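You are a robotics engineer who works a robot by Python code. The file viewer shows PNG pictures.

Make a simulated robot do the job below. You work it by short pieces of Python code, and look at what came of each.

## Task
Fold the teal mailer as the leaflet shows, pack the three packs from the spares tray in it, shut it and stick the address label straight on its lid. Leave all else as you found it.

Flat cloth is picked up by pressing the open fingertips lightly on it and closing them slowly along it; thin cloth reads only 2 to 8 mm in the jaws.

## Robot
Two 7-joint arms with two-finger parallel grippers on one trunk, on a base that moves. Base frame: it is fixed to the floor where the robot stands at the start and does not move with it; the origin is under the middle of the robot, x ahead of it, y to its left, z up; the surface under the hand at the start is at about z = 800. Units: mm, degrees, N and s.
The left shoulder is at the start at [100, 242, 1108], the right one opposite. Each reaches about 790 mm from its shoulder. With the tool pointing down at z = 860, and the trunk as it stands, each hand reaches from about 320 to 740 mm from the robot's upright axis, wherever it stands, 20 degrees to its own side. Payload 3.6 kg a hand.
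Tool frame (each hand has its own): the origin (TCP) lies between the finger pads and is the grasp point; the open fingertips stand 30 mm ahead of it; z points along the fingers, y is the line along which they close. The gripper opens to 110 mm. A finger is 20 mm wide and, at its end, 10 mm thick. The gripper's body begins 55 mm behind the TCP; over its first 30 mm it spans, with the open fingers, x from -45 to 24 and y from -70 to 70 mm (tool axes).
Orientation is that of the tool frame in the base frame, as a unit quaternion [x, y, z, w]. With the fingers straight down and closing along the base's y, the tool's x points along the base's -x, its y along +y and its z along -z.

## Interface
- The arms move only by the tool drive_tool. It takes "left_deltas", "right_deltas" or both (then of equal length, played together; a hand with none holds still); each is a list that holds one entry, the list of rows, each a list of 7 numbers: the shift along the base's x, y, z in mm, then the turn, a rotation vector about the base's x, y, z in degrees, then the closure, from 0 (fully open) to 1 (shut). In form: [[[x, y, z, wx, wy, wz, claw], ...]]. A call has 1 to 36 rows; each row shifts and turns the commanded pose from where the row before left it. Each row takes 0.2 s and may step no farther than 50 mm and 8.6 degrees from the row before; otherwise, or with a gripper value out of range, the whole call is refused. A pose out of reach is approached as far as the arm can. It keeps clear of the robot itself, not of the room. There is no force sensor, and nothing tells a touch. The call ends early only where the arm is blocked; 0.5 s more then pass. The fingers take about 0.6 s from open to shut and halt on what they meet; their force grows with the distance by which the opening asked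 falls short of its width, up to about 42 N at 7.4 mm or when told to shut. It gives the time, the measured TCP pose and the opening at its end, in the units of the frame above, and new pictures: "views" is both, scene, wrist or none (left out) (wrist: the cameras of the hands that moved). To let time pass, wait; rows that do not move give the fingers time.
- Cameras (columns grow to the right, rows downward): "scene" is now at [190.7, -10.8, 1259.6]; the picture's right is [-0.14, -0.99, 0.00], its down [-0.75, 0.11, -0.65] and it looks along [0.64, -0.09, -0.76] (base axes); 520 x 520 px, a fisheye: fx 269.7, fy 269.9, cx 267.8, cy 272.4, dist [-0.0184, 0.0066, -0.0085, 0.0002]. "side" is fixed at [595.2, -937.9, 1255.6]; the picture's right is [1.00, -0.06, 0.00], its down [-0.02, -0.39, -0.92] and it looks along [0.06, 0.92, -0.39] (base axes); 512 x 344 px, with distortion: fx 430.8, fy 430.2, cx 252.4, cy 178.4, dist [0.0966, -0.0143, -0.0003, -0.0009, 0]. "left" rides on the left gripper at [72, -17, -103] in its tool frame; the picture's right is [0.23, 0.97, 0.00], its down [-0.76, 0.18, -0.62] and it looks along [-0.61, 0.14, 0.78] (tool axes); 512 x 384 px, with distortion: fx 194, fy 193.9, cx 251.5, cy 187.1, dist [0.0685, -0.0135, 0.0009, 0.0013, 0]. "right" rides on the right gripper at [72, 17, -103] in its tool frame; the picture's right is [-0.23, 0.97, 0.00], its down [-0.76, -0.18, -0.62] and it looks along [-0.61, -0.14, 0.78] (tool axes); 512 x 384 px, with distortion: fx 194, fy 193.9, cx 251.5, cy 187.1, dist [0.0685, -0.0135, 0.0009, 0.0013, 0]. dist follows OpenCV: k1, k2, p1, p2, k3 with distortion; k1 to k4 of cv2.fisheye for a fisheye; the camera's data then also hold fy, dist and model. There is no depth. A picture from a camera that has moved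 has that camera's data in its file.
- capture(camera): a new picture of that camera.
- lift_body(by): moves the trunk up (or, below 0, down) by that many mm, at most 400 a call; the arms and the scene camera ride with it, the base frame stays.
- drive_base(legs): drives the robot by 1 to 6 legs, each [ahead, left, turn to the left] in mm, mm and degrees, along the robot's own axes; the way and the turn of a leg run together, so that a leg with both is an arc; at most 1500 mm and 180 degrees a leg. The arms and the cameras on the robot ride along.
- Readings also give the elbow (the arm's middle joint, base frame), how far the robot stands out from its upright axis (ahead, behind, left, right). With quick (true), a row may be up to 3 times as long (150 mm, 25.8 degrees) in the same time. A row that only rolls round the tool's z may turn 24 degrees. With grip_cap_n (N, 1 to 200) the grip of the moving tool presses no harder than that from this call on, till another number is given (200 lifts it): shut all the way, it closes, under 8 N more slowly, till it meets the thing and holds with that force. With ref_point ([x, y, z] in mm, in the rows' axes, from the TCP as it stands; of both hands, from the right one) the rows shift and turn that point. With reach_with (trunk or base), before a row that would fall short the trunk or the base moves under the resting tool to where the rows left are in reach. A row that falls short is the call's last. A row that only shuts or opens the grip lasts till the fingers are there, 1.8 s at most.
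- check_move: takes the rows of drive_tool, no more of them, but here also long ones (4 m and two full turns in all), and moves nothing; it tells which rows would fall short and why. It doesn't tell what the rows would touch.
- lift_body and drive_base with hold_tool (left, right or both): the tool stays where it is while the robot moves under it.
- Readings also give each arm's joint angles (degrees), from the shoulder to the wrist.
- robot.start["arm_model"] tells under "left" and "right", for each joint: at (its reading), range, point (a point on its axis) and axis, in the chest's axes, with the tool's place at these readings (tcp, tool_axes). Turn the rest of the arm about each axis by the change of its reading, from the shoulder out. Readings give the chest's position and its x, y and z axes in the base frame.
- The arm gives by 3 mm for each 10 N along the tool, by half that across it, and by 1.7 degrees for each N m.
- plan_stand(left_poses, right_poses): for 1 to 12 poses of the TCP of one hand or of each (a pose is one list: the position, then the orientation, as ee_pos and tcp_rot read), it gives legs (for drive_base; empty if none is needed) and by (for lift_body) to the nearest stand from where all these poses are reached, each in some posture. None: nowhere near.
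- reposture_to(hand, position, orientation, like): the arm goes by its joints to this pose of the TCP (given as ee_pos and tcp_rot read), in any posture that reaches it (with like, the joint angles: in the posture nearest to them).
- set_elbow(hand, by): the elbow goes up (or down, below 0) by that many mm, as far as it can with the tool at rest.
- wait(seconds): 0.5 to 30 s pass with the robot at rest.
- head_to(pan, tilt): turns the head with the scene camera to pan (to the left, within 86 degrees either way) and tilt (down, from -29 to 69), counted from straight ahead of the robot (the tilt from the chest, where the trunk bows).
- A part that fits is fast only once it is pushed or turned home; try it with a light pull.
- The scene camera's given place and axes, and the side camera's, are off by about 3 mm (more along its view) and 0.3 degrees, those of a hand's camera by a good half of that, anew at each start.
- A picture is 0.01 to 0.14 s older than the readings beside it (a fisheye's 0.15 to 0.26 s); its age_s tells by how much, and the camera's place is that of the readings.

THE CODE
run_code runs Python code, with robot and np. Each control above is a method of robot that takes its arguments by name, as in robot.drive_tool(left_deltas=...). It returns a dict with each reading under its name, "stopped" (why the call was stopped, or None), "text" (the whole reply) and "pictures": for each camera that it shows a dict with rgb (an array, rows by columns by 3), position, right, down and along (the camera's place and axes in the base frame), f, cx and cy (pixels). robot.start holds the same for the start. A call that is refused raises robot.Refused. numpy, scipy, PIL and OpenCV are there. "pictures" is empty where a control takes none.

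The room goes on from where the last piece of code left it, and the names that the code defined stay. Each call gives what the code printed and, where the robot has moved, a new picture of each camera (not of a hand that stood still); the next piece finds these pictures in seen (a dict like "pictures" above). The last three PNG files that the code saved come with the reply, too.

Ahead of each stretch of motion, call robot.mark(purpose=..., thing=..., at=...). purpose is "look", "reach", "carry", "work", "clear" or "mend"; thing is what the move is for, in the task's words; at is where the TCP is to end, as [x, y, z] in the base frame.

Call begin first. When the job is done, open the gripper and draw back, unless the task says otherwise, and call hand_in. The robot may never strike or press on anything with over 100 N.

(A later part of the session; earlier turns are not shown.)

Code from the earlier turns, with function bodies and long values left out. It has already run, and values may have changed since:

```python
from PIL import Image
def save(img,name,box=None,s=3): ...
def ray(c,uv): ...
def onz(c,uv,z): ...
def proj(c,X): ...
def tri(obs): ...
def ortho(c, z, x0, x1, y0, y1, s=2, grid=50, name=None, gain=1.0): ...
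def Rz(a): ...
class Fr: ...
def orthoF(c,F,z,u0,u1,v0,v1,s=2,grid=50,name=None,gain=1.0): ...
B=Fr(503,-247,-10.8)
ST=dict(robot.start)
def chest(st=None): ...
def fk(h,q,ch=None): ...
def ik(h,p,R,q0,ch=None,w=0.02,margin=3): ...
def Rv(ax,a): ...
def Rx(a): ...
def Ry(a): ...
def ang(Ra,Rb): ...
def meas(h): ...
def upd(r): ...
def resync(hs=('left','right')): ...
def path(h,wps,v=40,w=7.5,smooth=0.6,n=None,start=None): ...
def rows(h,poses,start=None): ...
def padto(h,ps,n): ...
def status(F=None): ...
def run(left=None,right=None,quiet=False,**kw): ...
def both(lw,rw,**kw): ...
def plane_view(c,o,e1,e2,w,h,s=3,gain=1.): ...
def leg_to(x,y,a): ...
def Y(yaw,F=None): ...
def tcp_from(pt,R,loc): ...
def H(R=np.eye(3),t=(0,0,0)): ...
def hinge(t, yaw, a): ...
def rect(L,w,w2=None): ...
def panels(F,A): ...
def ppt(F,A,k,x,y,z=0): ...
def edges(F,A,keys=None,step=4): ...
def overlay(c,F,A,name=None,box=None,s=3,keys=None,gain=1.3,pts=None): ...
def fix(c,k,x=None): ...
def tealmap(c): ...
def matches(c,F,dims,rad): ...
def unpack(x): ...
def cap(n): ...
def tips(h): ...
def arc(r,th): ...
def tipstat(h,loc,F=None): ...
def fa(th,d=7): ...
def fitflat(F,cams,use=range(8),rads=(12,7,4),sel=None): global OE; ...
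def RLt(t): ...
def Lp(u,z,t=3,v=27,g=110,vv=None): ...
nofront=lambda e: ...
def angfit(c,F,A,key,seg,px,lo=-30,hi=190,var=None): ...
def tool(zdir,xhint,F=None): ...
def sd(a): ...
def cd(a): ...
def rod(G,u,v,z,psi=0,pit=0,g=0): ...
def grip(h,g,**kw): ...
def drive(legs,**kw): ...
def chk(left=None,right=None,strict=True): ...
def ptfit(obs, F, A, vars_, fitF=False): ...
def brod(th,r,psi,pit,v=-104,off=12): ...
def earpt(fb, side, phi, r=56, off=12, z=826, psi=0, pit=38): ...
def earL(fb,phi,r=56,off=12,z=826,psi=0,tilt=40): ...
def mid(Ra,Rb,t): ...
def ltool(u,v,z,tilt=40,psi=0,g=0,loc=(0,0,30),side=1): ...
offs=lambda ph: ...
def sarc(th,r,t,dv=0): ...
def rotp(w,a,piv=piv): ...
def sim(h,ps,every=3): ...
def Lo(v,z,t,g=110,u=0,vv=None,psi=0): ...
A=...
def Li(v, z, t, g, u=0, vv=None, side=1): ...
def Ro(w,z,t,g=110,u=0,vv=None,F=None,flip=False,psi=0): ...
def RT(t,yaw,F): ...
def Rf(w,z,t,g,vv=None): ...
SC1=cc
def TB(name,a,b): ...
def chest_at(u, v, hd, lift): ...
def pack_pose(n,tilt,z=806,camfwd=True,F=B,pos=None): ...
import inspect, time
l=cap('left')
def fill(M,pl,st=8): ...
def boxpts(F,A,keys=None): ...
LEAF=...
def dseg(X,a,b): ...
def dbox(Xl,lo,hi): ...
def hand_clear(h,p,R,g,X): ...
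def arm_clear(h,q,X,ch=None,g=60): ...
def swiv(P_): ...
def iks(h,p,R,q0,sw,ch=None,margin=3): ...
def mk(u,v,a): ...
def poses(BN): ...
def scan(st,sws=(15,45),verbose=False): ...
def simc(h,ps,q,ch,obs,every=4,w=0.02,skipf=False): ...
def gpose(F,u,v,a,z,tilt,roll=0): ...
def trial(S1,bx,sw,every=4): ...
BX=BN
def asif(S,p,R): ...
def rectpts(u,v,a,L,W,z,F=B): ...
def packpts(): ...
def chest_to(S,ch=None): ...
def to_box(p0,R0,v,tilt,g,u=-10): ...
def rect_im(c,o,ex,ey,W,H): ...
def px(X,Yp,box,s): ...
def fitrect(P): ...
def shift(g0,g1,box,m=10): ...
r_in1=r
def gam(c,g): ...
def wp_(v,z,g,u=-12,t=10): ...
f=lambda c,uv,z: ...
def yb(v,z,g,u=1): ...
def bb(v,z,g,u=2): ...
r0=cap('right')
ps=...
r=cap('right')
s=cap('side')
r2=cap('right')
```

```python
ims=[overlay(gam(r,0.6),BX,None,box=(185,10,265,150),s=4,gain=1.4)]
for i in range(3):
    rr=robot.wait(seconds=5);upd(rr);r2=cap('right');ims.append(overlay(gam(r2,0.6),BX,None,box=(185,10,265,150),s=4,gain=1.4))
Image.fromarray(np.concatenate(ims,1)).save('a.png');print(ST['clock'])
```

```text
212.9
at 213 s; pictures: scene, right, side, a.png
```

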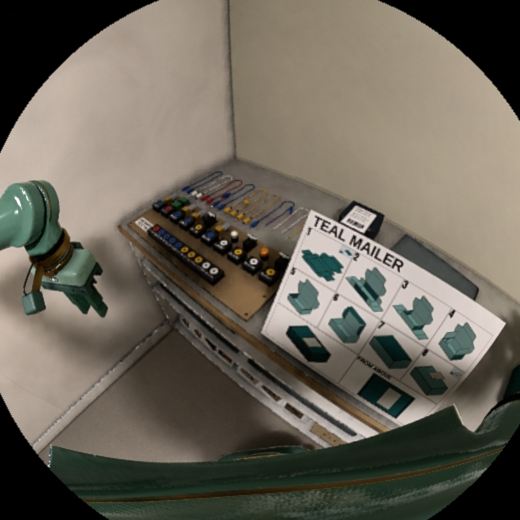

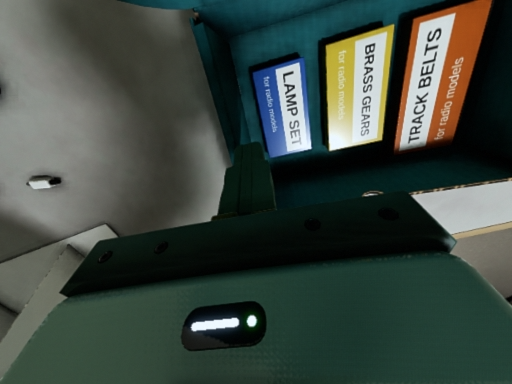

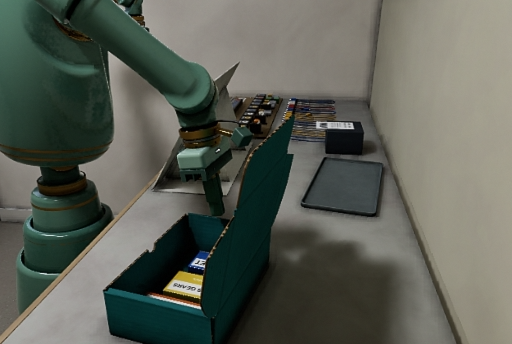

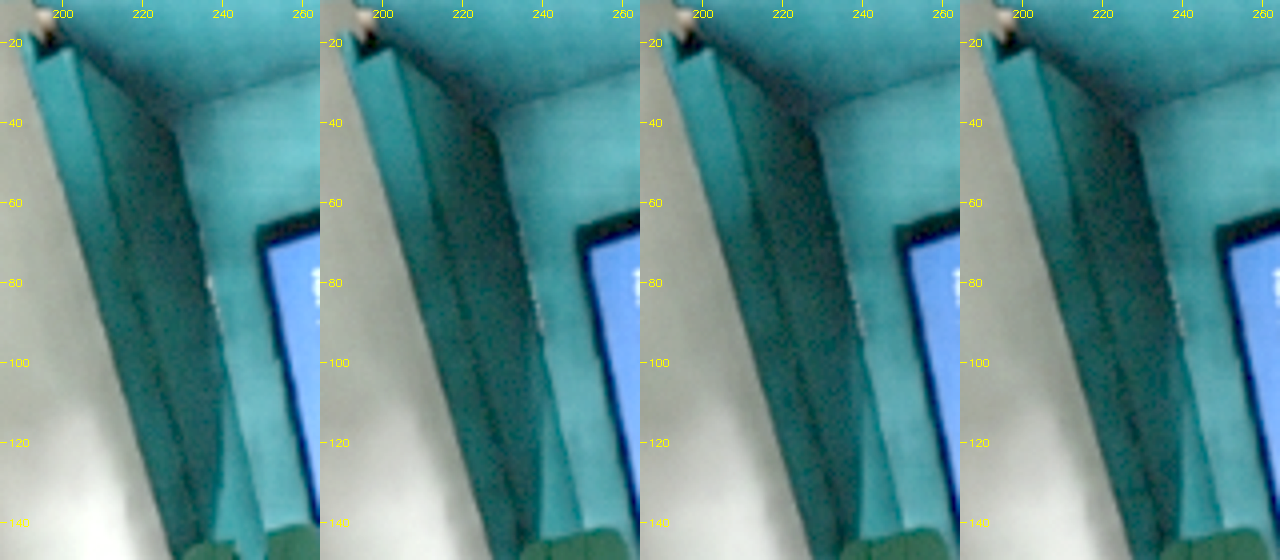

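```python
def cam_at(c,pR_now,pR):
    (p0,R0),(p1,R1)=pR_now,pR;D=R1@R0.T;c2=dict(c);c2['position']=p1+D@(c['position']-p0)
    for k in('right','down','along'):c2[k]=D@c[k]
    return c2
r2=cap('right')
Rt=wp_(0,0,0)[1]
cA=cam_at(r2,meas('right'),(B.w([65.1,20.2,859.1]),Rt));cB=cam_at(r2,meas('right'),(B.w([65.5,25,861.1]),Rt))
q_=lambda a:px(*a,(150,0),4.5)
print('opened: outer',[f(cA,q_(a),876) for a in((86,0),(200,350),(310,670))],'inner',[f(cA,q_(a),876) for a in((190,0),(322,480))],'foot',[f(cA,q_(a),803.5) for a in((330,40),(380,235),(462,600),(508,810))])
print('pinched: outer',[f(cB,q_(a),878) for a in((166,0),(265,340),(360,670))],'inner',[f(cB,q_(a),878) for a in((266,0),(385,480))],'foot',[f(cB,q_(a),805) for a in((340,35),(378,190))],'slot edge',f(cB,q_((392,205)),804))
```

```text
opened: outer [array([ 66.1, 124.9, 876. ]), array([ 41.7, 124.9, 876. ]), array([  9.4, 124.2, 876. ])] inner [array([ 64.3, 116.6, 876. ]), array([ 28.3, 116.8, 876. ])] foot [array([ 77.8, 113.3, 803.5]), array([ 54.8, 112.2, 803.5]), array([ -2.7, 111.8, 803.5]), array([-48.6, 111.8, 803.5])]
pinched: outer [array([ 64.1, 123.3, 878. ]), array([ 40.5, 123.3, 878. ]), array([  7.7, 123.3, 878. ])] inner [array([ 62.3, 115.4, 878. ]), array([ 26.4, 115.2, 878. ])] foot [array([ 77.4, 116.6, 805. ]), array([ 59.6, 115.9, 805. ])] slot edge [ 57.5 114.3 804. ]
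at 213 s; pictures: none, as the robot has not moved
```

```python
print('tab',[f(r0,a,804) for a in((212.3,203),(217,217))],'rear corner',f(r0,(158,58),804),'top outer',[f(r0,a,876) for a in((90,139),(133,219))])
print('finger tip outer corner',f(r0,(196,155),811),'pad',f(r0,(210,150),811),'blue',f(r0,(195.5,98),818),f(r0,(230,211),818))
print('now blue',[f(r,px(*a,(60,0),3),818) for a in((577,213),(731,171),(755,446),(629,476))])
print('now yellow',[f(r,px(*a,(60,0),3),818) for a in((794,134),(1001,72),(968,421),(806,454))])
print('now orange',[f(r,px(*a,(60,0),3),818.5) for a in((1057,56),(1001,467))],f(r,(452,143),818.5), 'front top',[f(r,px(*a,(60,0),3),876) for a in((1050,577),(1190,560))],'back foot',[f(r,px(*a,(60,0),3),803) for a in((560,93),(800,20))])
```

```text
tab [array([-35.9, 112. , 804. ]), array([-51., 112., 804.])] rear corner [ 76.8 114.8 804. ] top outer [array([ 37.5, 124.9, 876. ]), array([ -2.9, 125.4, 876. ])]
finger tip outer corner [ 10.7 109.2 811. ] pad [ 12.3  97.2 811. ] blue [ 48.1  93.9 818. ] [-39.3  93.9 818. ]
now blue [array([ 47.9,  95. , 818. ]), array([ 47.5,  46.7, 818. ]), array([-40.8,  45.2, 818. ]), array([-42.5,  94. , 818. ])]
now yellow [array([ 51.9,  28.2, 818. ]), array([ 51.7, -26.6, 818. ]), array([-47.9, -28.5, 818. ]), array([-48. ,  26.9, 818. ])]
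now orange [array([ 51.5, -40. , 818.5]), array([-68.2, -41. , 818.5])] [-66.5 -95.1 818.5] front top [array([-79.2, -24. , 876. ]), array([-80.4, -59. , 876. ])] back foot [array([ 80. ,  93.8, 803. ]), array([ 79. ,  21.8, 803. ])]
at 213 s; pictures: none, as the robot has not moved
```

```python
BX=Fr(*BX.w([1.5,1.7,0])[:2],BX.a)
BC=mk(5,-172,0)
def wq(F,v,z,g,u=-12,t=10):
    p,R=gpose(F,u,v,0,z,t);return [p,R,g]
ps=path('right',[tuple(wq(BX,118,888,34))+(14,),tuple(wq(BX,118,825,34))+(26,)],smooth=0.4)
ps+=[wq(BX,119,825,22),wq(BX,119.7,825.5,13),wq(BX,119.7,826,0),wq(BX,119.7,826,0),wq(BX,119.7,826,0)]
ps+=path('right',[tuple(wq(BC,119.7,826,0))],v=16,smooth=1.2,start=ps[-1])
ps+=[wq(BC,119.7,823.5,0),wq(BC,119.7,821.5,0),wq(BC,119.7,821.5,0)]
chk(None,ps)
robot.mark(purpose='carry',thing='teal mailer',at=[float(x) for x in ps[-1][0]])
run(None,ps,grip_cap_n=28)
ps=[wq(BC,119.7,821.5,6),wq(BC,119.7,821.5,9.5),wq(BC,119.7,822,13),wq(BC,119.7,823,17),wq(BC,119,825,26),wq(BC,118,827,34)]
robot.mark(purpose='clear',thing='teal mailer',at=[float(x) for x in wq(BC,118,900,34)[0]])
run(None,ps)
BX=BC
r=cap('right');s=cap('side')
overlay(gam(r,0.6),BX,A,'a.png',box=(130,0,512,260),s=3.2,keys=['base','f','b','l1']);overlay(gam(s,0.7),BX,A,'b.png',box=(40,120,280,344),s=4)
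```

```text
check: 24 every row is in reach
left tcp(F) [-386.1  877.8 1045.3] meas-cmd(F) [ 0.3  0.7 -1. ] rot err [-0.1 -0.1 -0. ] gap 31.8 q [ 121   60 -113  127  128  -98   82] elb [-668.  937. 1275.]
right tcp(F) [-11.1 -52.  857.9] meas-cmd(F) [1.2 0.3 5.1] rot err [ 0.1 -0.   0.2] gap 8.7 q [  80  137 -127   97  -85   36  -16] elb [-233.  -11. 1258.]
t 219.0 base [119.3, 262.2, 35.0] chest [155.5, 283.2, 1213.0] stopped None
left tcp(F) [-385.8  875.3 1047.6] meas-cmd(F) [ 0.7 -1.8  1.3] rot err [ 0.  -0.1 -0. ] gap 31.8 q [ 121   60 -113  127  128  -98   82] elb [-668.  937. 1275.]
right tcp(F) [-13.2 -52.8 859.2] meas-cmd(F) [-1.   1.2  0.9] rot err [0.1 0.1 0.3] gap 33.9 q [  80  138 -126   97  -86   36  -16] elb [-236.  -11. 1258.]
t 220.7 base [119.3, 262.2, 35.0] chest [155.8, 282.6, 1213.6] stopped None
at 221 s; pictures: scene, right, side, a.png, b.png
```

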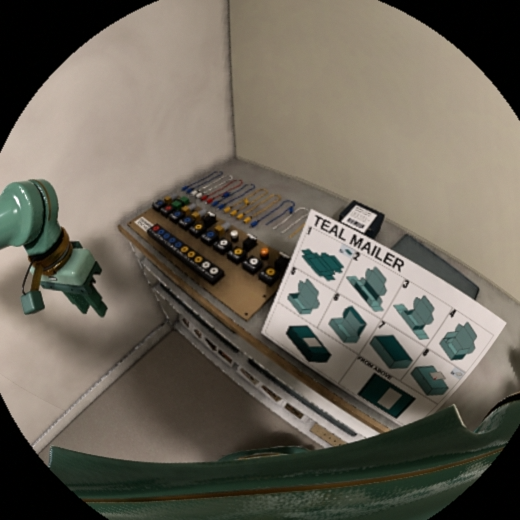

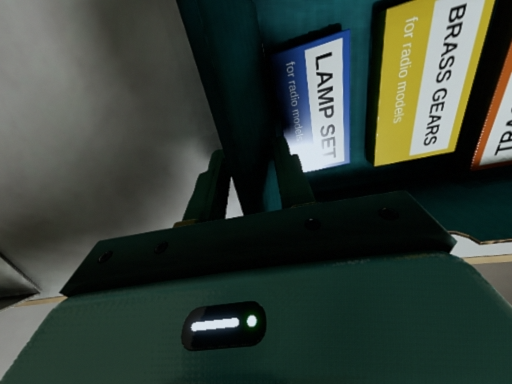

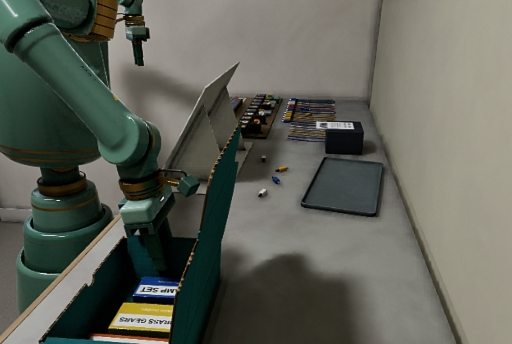

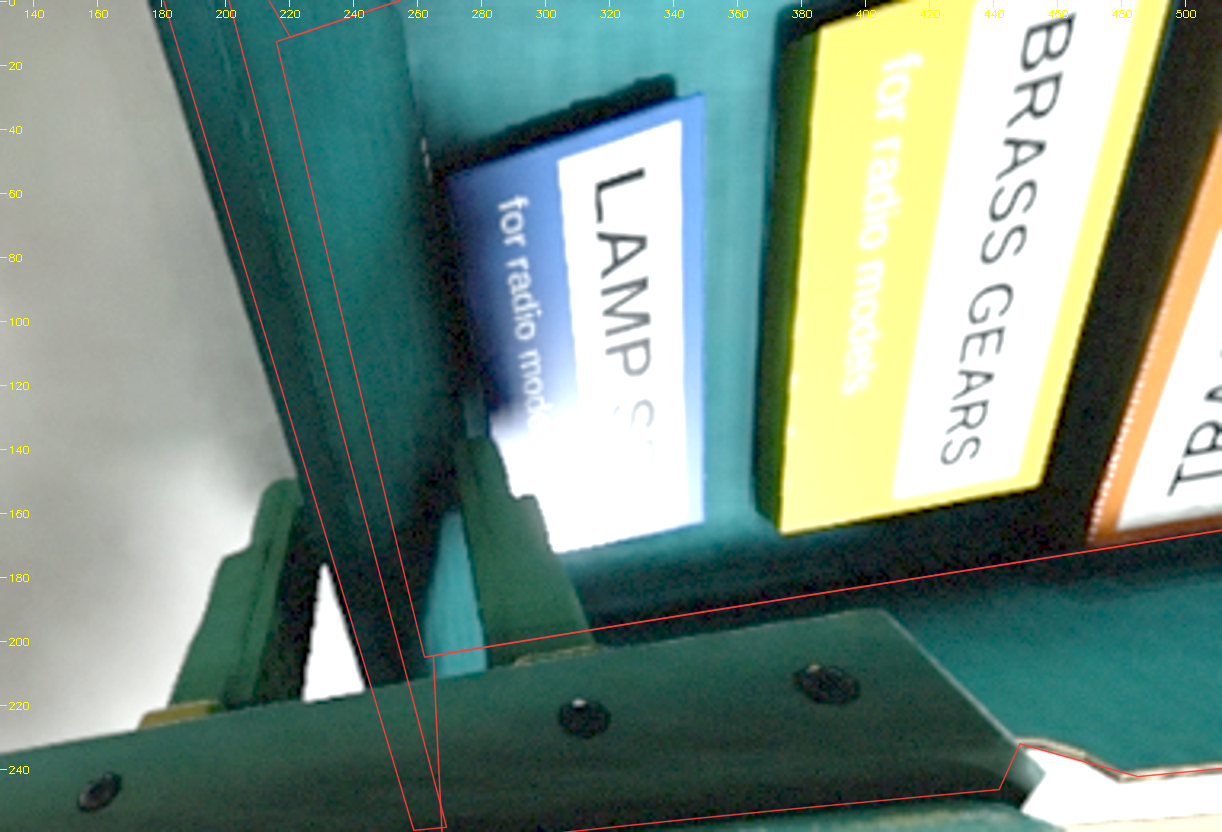

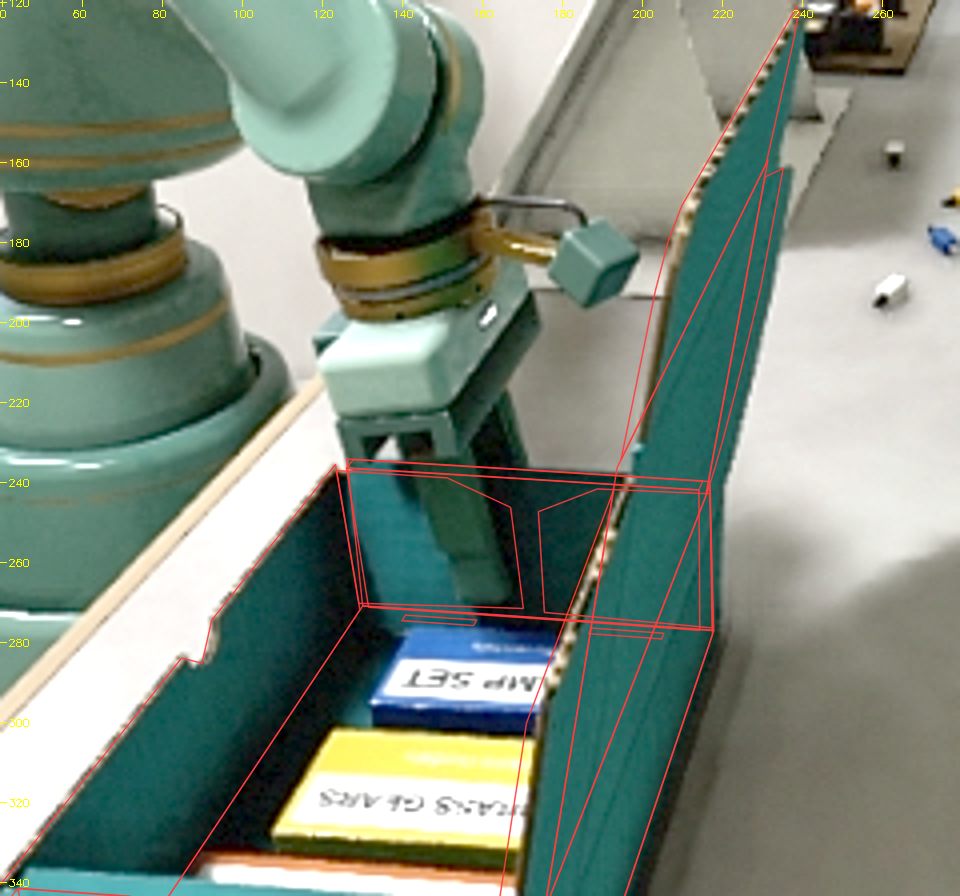

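```python
ps=[wq(BX,118.5,825,26),wq(BX,119,824.5,19),wq(BX,119.3,824.5,14),wq(BX,119.5,824.5,9.5),wq(BX,119.5,824.5,9.5)]
robot.mark(purpose='mend',thing='teal mailer left inner wall',at=[float(x) for x in ps[-1][0]])
run(None,ps)
rA=cap('right')
overlay(gam(rA,0.55),BX,None,'a.png',box=(170,0,290,150),s=7,gain=1.5)
print('outer',f(rA,(200,50),876))
```

```text
left tcp(F) [-385.7  875.3 1047.6] meas-cmd(F) [ 0.7 -1.8  1.3] rot err [ 0.  -0.1 -0. ] gap 31.8 q [ 121   60 -113  127  128  -98   82] elb [-668.  937. 1275.]
right tcp(F) [-11.6 -51.4 856.8] meas-cmd(F) [0.6 1.1 1. ] rot err [-0.1 -0.1  0.2] gap 9.3 q [  80  137 -127   97  -86   36  -15] elb [-237.   -9. 1257.]
t 222.2 base [119.3, 262.1, 35.0] chest [155.8, 282.5, 1213.6] stopped None
outer [ 51.6 124.  876. ]
at 222 s; pictures: scene, right, side, a.png
```

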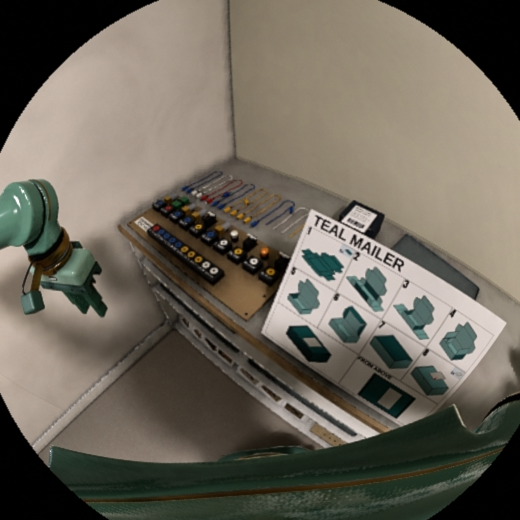

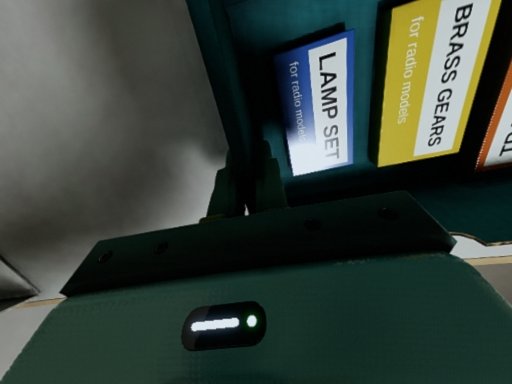

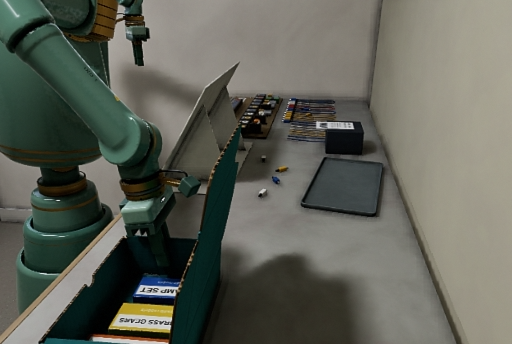

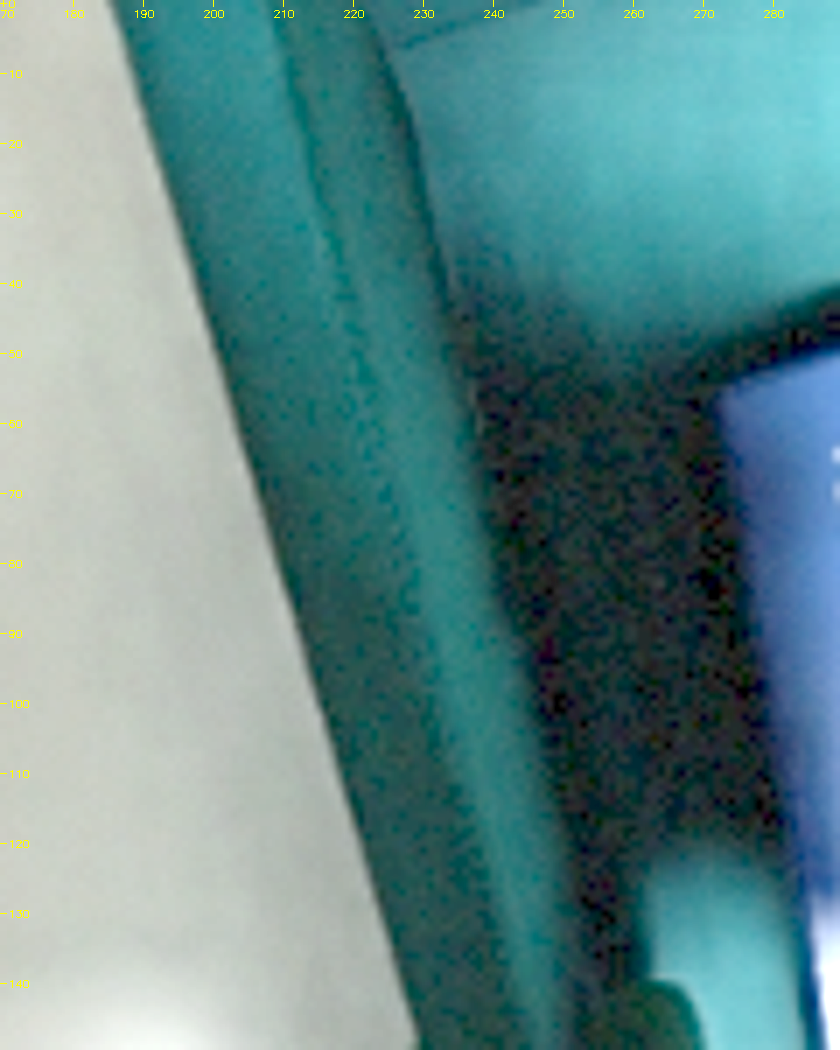

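```python
print('foot',[f(rA,a,803.5) for a in((228,17),(233,40),(250,125))])
ps=[wq(BX,119.5,824.5,13),wq(BX,119.5,824.5,17),wq(BX,119,824.5,24),wq(BX,118,825,34)]
run(None,ps)
rB=cap('right')
overlay(gam(rB,0.55),BX,None,'a.png',box=(170,0,310,220),s=5,gain=1.5)
```

```text
foot [array([ 74.6, 116.3, 803.5]), array([ 62.8, 116.2, 803.5]), array([  6.4, 117.4, 803.5])]
left tcp(F) [-385.7  875.3 1047.6] meas-cmd(F) [ 0.7 -1.8  1.3] rot err [ 0.  -0.1 -0. ] gap 31.8 q [ 121   60 -113  127  128  -98   82] elb [-668.  937. 1275.]
right tcp(F) [-12.8 -53.  856.6] meas-cmd(F) [-0.6  1.   0.3] rot err [-0.1 -0.   0.3] gap 34.8 q [  80  137 -127   97  -86   36  -16] elb [-236.  -11. 1257.]
t 223.5 base [119.3, 262.2, 35.0] chest [155.8, 282.6, 1213.6] stopped None
at 224 s; pictures: scene, right, side, a.png
```

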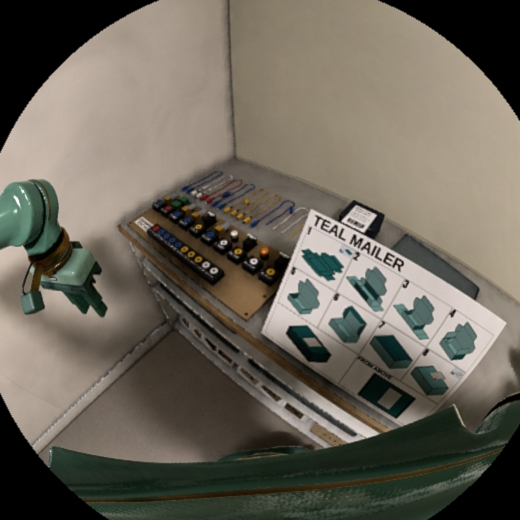

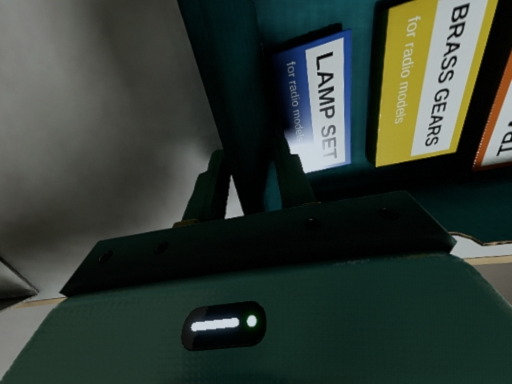

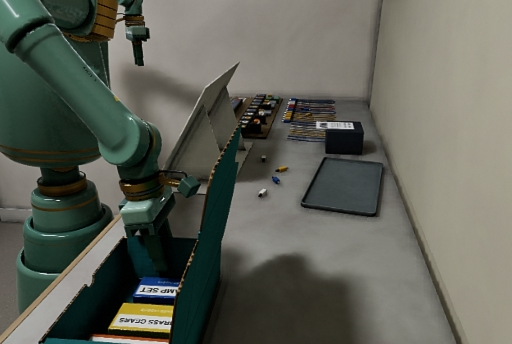

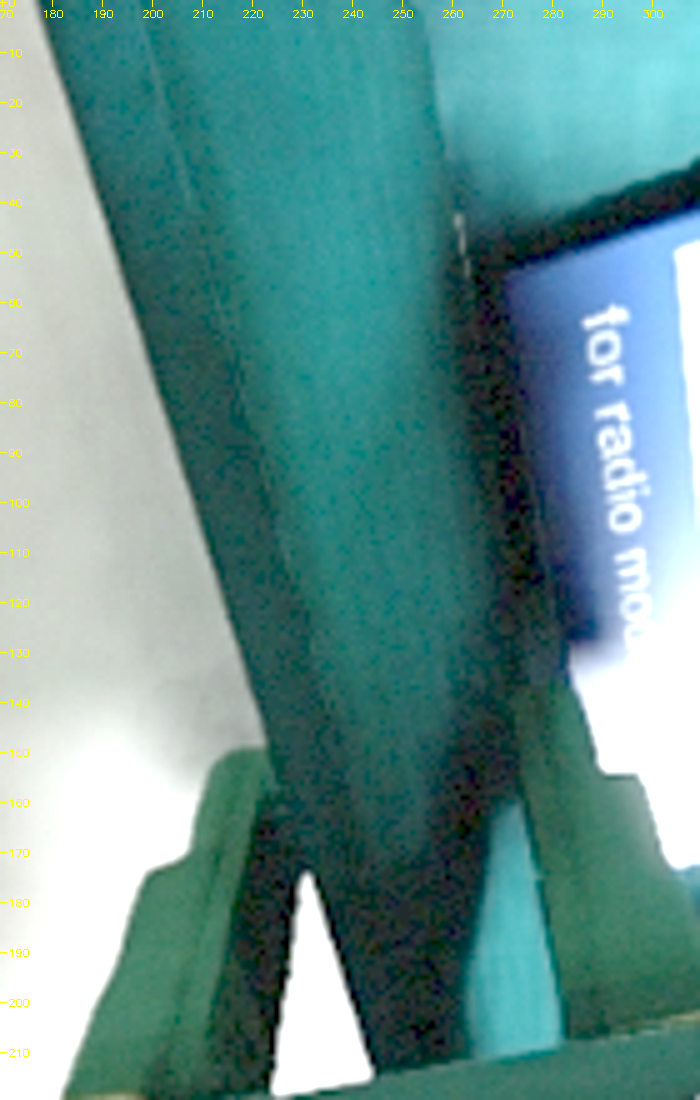

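```python
ps=path('right',[tuple(wq(BX,118.5,858,30))],v=18,smooth=0.3)
ps+=[wq(BX,119,854,21),wq(BX,119.5,851,14),wq(BX,119.7,848,0),wq(BX,119.7,846,0),wq(BX,119.7,843,0)]+[wq(BX,119.7,z,0) for z in(839,835,831,827,823)]
robot.mark(purpose='mend',thing='teal mailer left inner wall',at=[float(x) for x in ps[-1][0]])
run(None,ps,grip_cap_n=16)
rA=cap('right')
run(None,[wq(BX,119.7,822,7),wq(BX,119.7,821.5,10.5),wq(BX,119.5,821.5,14),wq(BX,119.5,821.5,18),wq(BX,119,822,25),wq(BX,118,824,34)])
rB=cap('right')
Image.fromarray(np.concatenate([overlay(gam(x,0.55),BX,None,box=(170,0,310,220),s=5,gain=1.5) for x in(rA,rB)],1)).save('a.png')
```

```text
left tcp(F) [-387.5  879.  1045.9] meas-cmd(F) [-1.1  1.8 -0.4] rot err [-0.2 -0.2 -0. ] gap 31.8 q [ 121   60 -113  127  128  -98   82] elb [-668.  937. 1275.]
right tcp(F) [-13.6 -52.  862.2] meas-cmd(F) [-1.4  0.3  7.9] rot err [ 0.  -0.4  0.3] gap 9.5 q [  79  138 -126   97  -85   35  -16] elb [-234.   -9. 1262.]
t 226.4 base [119.2, 262.2, 35.0] chest [154.0, 284.3, 1213.0] stopped None
left tcp(F) [-385.5  877.3 1047.3] meas-cmd(F) [0.9 0.2 1. ] rot err [ 0.  -0.1 -0. ] gap 31.8 q [ 121   60 -113  127  128  -98   82] elb [-668.  937. 1275.]
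right tcp(F) [-11.6 -52.7 856.2] meas-cmd(F) [0.6 1.3 0.9] rot err [-0.1  0.1  0.1] gap 34.1 q [  79  137 -127   97  -85   35  -16] elb [-235.   -6. 1262.]
t 227.9 base [119.3, 262.2, 35.0] chest [156.1, 282.2, 1213.8] stopped None
at 228 s; pictures: scene, side, a.png
```

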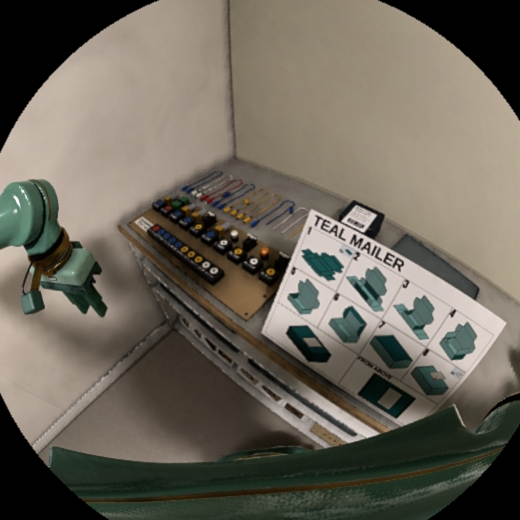

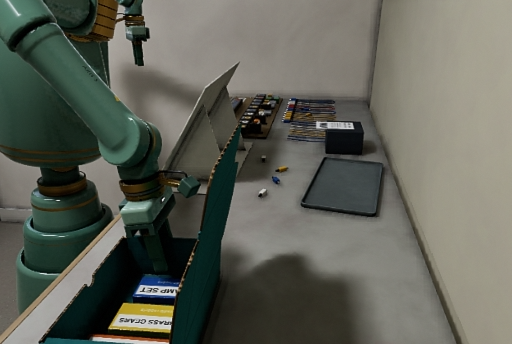

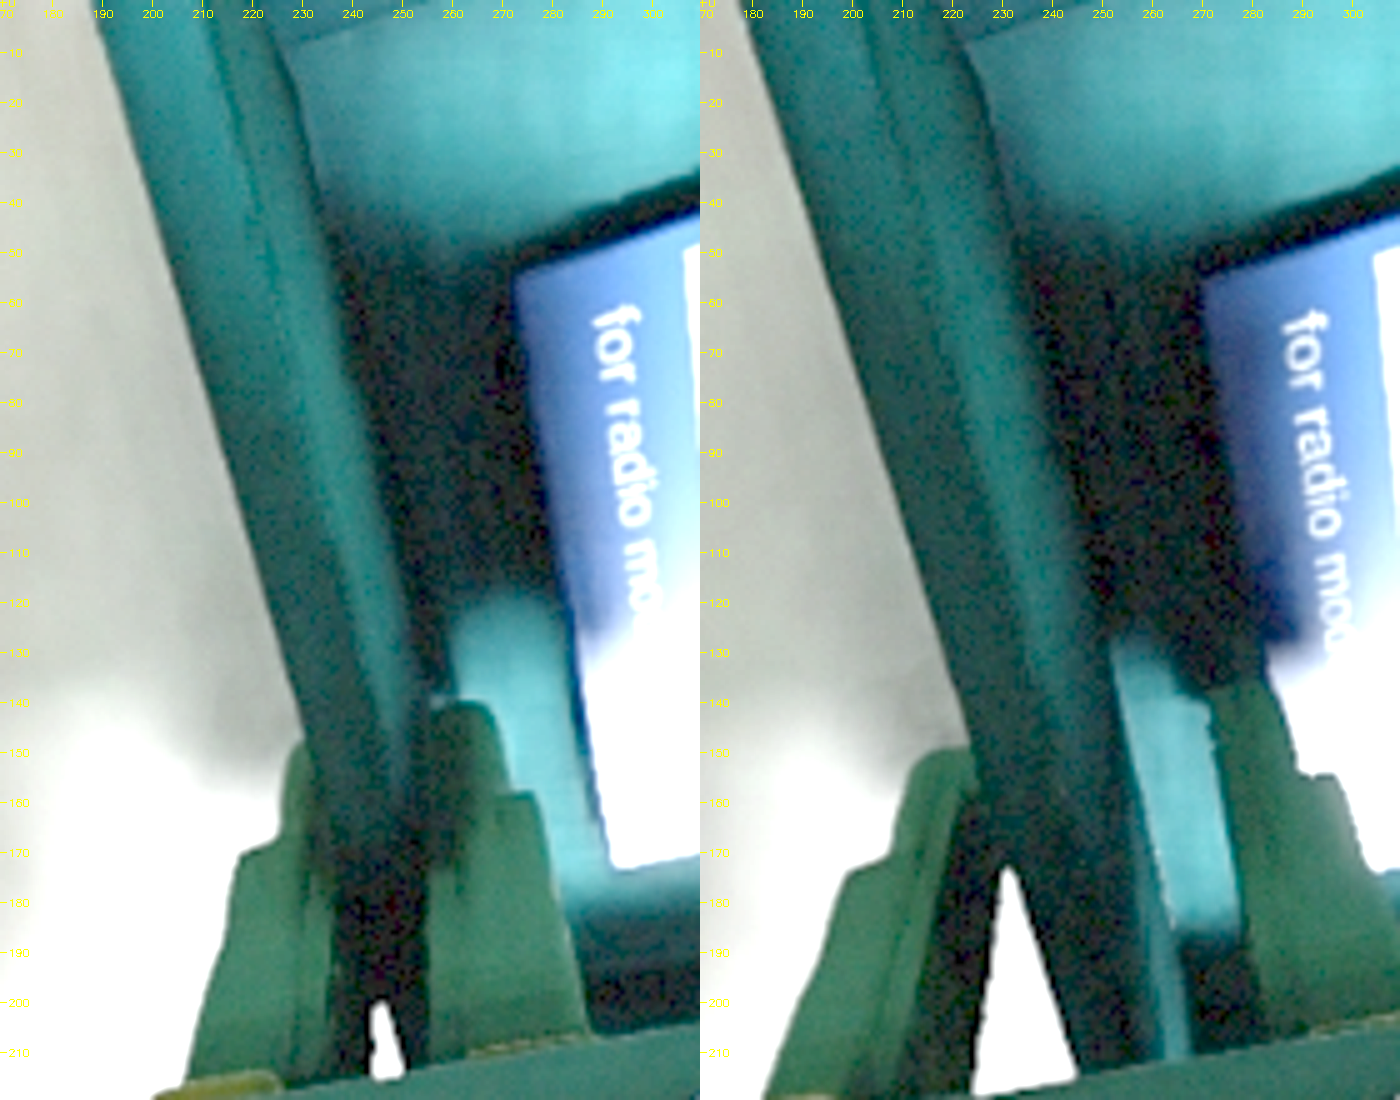

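```python
print('foot',[f(rB,a,803.5) for a in((227,17),(232,40),(253,135),(264,185))],'outer',[f(rB,a,876) for a in((177,0),(223,145))])
print('right wall of room',[B.l(np.ravel(onz(SC1,np.array(a)/2,0))).round() for a in((915,572),(1020,815),(830,582))])
def lidF(F,A):
    return panels(F,A)['lid'][0]
M=panels(BX,A)['dl'][0];print('dl axes',(BX.R.T@M[:3,:3]).round(2),BX.l(M[:3,3]));M=panels(BX,A)['dr'][0];print('dr axes',(BX.R.T@M[:3,:3]).round(2),BX.l(M[:3,3]))
M=panels(BX,A)['tk'][0];print('tk axes',(BX.R.T@M[:3,:3]).round(2),BX.l(M[:3,3]))
def flap_pose(h,F,th,ph,r=38,s=110,dg=8,back=0,Ab=None):
    a=dict(Ab or A);a['lid']=th+90-a['b'];k='dl' if h=='left' else 'dr';a[k]=ph
    M=panels(F,a)[k][0];er=M[:3,0];es=panels(F,a)['lid'][0][:3,0]
    z=-(cd(dg)*es+sd(dg)*er);x=-er-z*(-er@z);x/=np.linalg.norm(x);R=np.stack([x,np.cross(z,x),z],1)
    return M[:3,3]+r*er+s*es-(30+back)*z,R
def Aat(th,ph=0,tk=0):
    a=dict(A);a['lid']=th+90-a['b'];a['dl']=a['dr']=ph;a['tk']=tk;return a
S2_=(-480,-172,0);ch=chest_to(S2_)
for dg in(0,12):
  for h,q0 in(('left',[121,30,-125,107,118,-72,-130]),('right',[111,26,-111,110,-113,84,-30])):
    q=np.array(q0,float);print(h,dg)
    for th,ph,bk in((-11,0,45),(-11,0,0),(-9,25,0),(-7,50,0),(-3,75,0),(3,93,0),(20,93,0),(40,93,0),(60,93,0),(60,93,40)):
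        p,R=flap_pose(h,BX,th,ph,dg=dg,back=bk);q,e=ik(h,p,R,q,ch);P_=fk(h,q,ch)[2]
        X=boxpts(BX,Aat(th,ph),keys=['lid','tk','l','l1','r','r1','f']);a=arm_clear(h,q,X,ch,3);al=arm_clear(h,q,LEAF,ch,3)
        print(' ',th,ph,q.round().astype(int),'e%.0f d%d'%(e,np.linalg.norm(P_[5]-P_[1])),'elb',B.l(P_[3]).round(),'wr',BX.l(P_[5]).round(),{k:int(v) for k,v in a.items() if v<40},int(min(al.values())))
```

```text
foot [array([ 73.3, 115.7, 803.5]), array([ 61.4, 115.7, 803.5]), array([ -3.8, 115.5, 803.5]), array([-53.5, 115.5, 803.5])] outer [array([ 65.3, 125.9, 876. ]), array([ 11.7, 125.3, 876. ])]
right wall of room [array([  381., -1714.,     0.]), array([ -577., -1693.,     0.]), array([  408., -1309.,     0.])]
dl axes [[ 0.  -0.2 -1. ]
 [ 1.   0.  -0. ]
 [ 0.  -1.   0.2]] [ 79.8 112.  877. ]
dr axes [[ 0.   0.2 -1. ]
 [-1.   0.  -0. ]
 [ 0.   1.   0.2]] [  79.8 -112.   877. ]
tk axes [[ 0.2 -0.  -1. ]
 [ 0.   1.  -0. ]
 [ 1.   0.   0.2]] [ 108.8   -0.  1026.2]
left 0
  -11 0 [  87    7  -49   44  129 -161 -169] e4 d577 elb [-108.   83. 1173.] wr [ 146.  150. 1246.] {'fing': 27, 'body': 35} 193
  -11 0 [  79    7  -43   50  122 -161 -169] e4 d569 elb [-116.   85. 1133.] wr [ 139.  149. 1202.] {'fing': 27, 'body': 18, 'cam': 11, 'wr': 30} 178
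  -9 25 [  79   14  -53   61  128 -153 -143] e0 d547 elb [-120.  118. 1134.] wr [ 116.  146. 1205.] {'fing': 28, 'body': 18, 'cam': 12, 'wr': 29} 157
  -7 50 [  81   19  -60   70  129 -145 -117] e0 d524 elb [-123.  140. 1139.] wr [  91.  136. 1208.] {'fing': 28, 'body': 16, 'cam': 18, 'wr': 28} 144
  -3 75 [  82   22  -65   80  125 -136  -91] e0 d497 elb [-127.  156. 1143.] wr [  60.  122. 1208.] {'fing': 28, 'body': 14, 'cam': 25, 'wr': 26} 137
  3 93 [  81   24  -68   90  119 -129  -70] e0 d466 elb [-132.  169. 1140.] wr [  25.  110. 1205.] {'fing': 27, 'body': 9, 'cam': 29, 'wr': 23} 131
  20 93 [  72   31  -68  113   97 -125  -62] e0 d379 elb [-159.  202. 1104.] wr [ -69.  110. 1174.] {'fing': 27, 'body': 9, 'cam': 29, 'wr': 23} 119
  40 93 [  62   35  -76  129   64 -120  -55] e0 d310 elb [-193.  222. 1061.] wr [-161.  110. 1105.] {'fing': 27, 'body': 9, 'cam': 29, 'wr': 23} 119
  60 93 [  56   36  -95  129   24 -115  -46] e0 d310 elb [-217.  226. 1035.] wr [-225.  110. 1009.] {'fing': 14, 'body': 9, 'cam': 29, 'wr': 22} 125
  60 93 [  52   36  -92  137   27 -125  -44] e0 d276 elb [-232.  226. 1019.] wr [-260.  110. 1029.] {'fing': 27, 'body': 20} 130
right 0
  -11 0 [ 108    8 -114   39 -100  116 -101] e0 d584 elb [-110. -434. 1259.] wr [ 151. -150. 1245.] {'fing': 28, 'body': 36} 513
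  -11 0 [ 104   11 -112   46 -100  109  -94] e0 d575 elb [-109. -450. 1239.] wr [ 143. -150. 1201.] {'fing': 28, 'body': 18, 'cam': 10, 'wr': 30} 506
  -9 25 [ 105   17 -108   60 -103  106  -59] e0 d549 elb [-115. -482. 1246.] wr [ 116. -146. 1205.] {'fing': 28, 'body': 18, 'cam': 12, 'wr': 29} 517
  -7 50 [ 105   20 -105   69 -106  104  -26] e0 d527 elb [-119. -499. 1246.] wr [  91. -136. 1208.] {'fing': 28, 'body': 16, 'cam': 18, 'wr': 28} 532
  -3 75 [ 104   23 -101   79 -111  102    8] e0 d500 elb [-122. -512. 1241.] wr [  60. -122. 1208.] {'fing': 28, 'body': 14, 'cam': 25, 'wr': 26} 517
  3 93 [ 102   25  -98   89 -119  100   36] e0 d469 elb [-126. -525. 1232.] wr [  25. -110. 1205.] {'fing': 27, 'body': 9, 'cam': 29, 'wr': 22} 503
  20 93 [  99   32  -99  112 -141   95   58] e0 d382 elb [-139. -559. 1215.] wr [ -69. -110. 1174.] {'fing': 27, 'body': 9, 'cam': 29, 'wr': 22} 504
  40 93 [ 120   16 -137  128 -161   77  113] e0 d314 elb [-130. -484. 1311.] wr [-161. -110. 1106.] {'fing': 27, 'body': 8, 'cam': 29, 'wr': 22} 505
  60 93 [ 118   -8 -144  124 -161   92  129] e51 d333 elb [-125. -358. 1300.] wr [-202.  -57. 1051.] {'fing': 3, 'body': -12, 'wr': 11} 471
  60 93 [ 123  -16 -144  132 -161   98  139] e43 d295 elb [-144. -317. 1321.] wr [-249.  -61. 1062.] {'fing': 12, 'body': 14} 481
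left 12
  -11 0 [  81   11  -37   49  130 -161 -169] e6 d569 elb [-115.  108. 1150.] wr [ 144.  204. 1241.] {'fing': 37} 159
  -11 0 [  74    9  -31   54  122 -161 -169] e7 d560 elb [-124.  100. 1111.] wr [ 135.  194. 1198.] {'fing': 27, 'body': 37, 'cam': 25} 155
  -9 25 [  69   16  -36   71  121 -152 -144] e0 d521 elb [-138.  134. 1091.] wr [  96.  188. 1204.] {'fing': 28, 'body': 37, 'cam': 25} 136
  -7 50 [  68   20  -43   84  117 -145 -117] e0 d484 elb [-146.  155. 1086.] wr [  56.  166. 1208.] {'fing': 28, 'body': 36, 'cam': 26} 129
  -3 75 [  69   23  -51   94  112 -140  -87] e0 d451 elb [-149.  165. 1089.] wr [  16.  134. 1206.] {'fing': 28, 'body': 35, 'cam': 26} 125
  3 93 [  69   24  -56  102  106 -139  -64] e0 d423 elb [-150.  168. 1088.] wr [ -21.  108. 1197.] {'fing': 27, 'body': 30, 'cam': 25} 124
  20 93 [  59   29  -59  122   81 -133  -61] e0 d344 elb [-185.  192. 1047.] wr [-110.  108. 1154.] {'fing': 27, 'body': 30, 'cam': 25} 119
  40 93 [  53   35  -76  132   42 -120  -57] e0 d298 elb [-219.  220. 1026.] wr [-193.  108. 1072.] {'fing': 27, 'body': 30, 'cam': 25} 125
  60 93 [  50   35  -97  125    5 -114  -44] e0 d330 elb [-236.  222. 1011.] wr [-244.  108.  967.] {'fing': 13, 'body': 30, 'cam': 25} 131
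  60 93 [  45   36  -97  131    4 -122  -44] e0 d301 elb [-255.  223.  997.] wr [-282.  107.  980.] {'fing': 25} 139
right 12
  -11 0 [ 106   17 -106   45  -95  111  -98] e0 d576 elb [-115. -481. 1250.] wr [ 150. -205. 1239.] {'fing': 37} 553
  -11 0 [ 102   18 -105   50  -95  104  -93] e0 d568 elb [-115. -488. 1227.] wr [ 142. -196. 1196.] {'fing': 28, 'body': 38, 'cam': 25} 535
  -9 25 [ 102   27 -101   71 -101   95  -51] e0 d523 elb [-129. -534. 1232.] wr [  96. -188. 1204.] {'fing': 28, 'body': 37, 'cam': 25} 540
  -7 50 [ 102   30  -98   83 -110   92  -15] e0 d487 elb [-136. -549. 1232.] wr [  56. -166. 1208.] {'fing': 28, 'body': 36, 'cam': 26} 544
  -3 75 [ 101   30  -97   93 -121   94   21] e0 d454 elb [-135. -548. 1229.] wr [  16. -134. 1206.] {'fing': 28, 'body': 35, 'cam': 26} 520
  3 93 [ 100   29  -96  101 -132   97   47] e0 d427 elb [-132. -543. 1223.] wr [ -21. -108. 1197.] {'fing': 27, 'body': 30, 'cam': 25} 502
  20 93 [  97   32 -101  121 -158   98   67] e0 d348 elb [-141. -562. 1205.] wr [-110. -108. 1154.] {'fing': 27, 'body': 30, 'cam': 25} 503
  40 93 [ 125    0 -144  128 -161   81  128] e22 d316 elb [-133. -401. 1338.] wr [-181.  -85. 1090.] {'fing': 25, 'body': 18, 'cam': 23, 'wr': 33} 491
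  60 93 [ 117  -16 -144  122 -161  104  131] e73 d343 elb [-133. -318. 1288.] wr [-221.  -33. 1035.] {'fing': 10, 'body': -6, 'wr': 22} 454
  60 93 [ 120  -20 -144  129 -161  107  138] e65 d309 elb [-145. -296. 1300.] wr [-259.  -46. 1044.] {'fing': 20, 'body': 13} 472
at 228 s; pictures: none, as the robot has not moved
```

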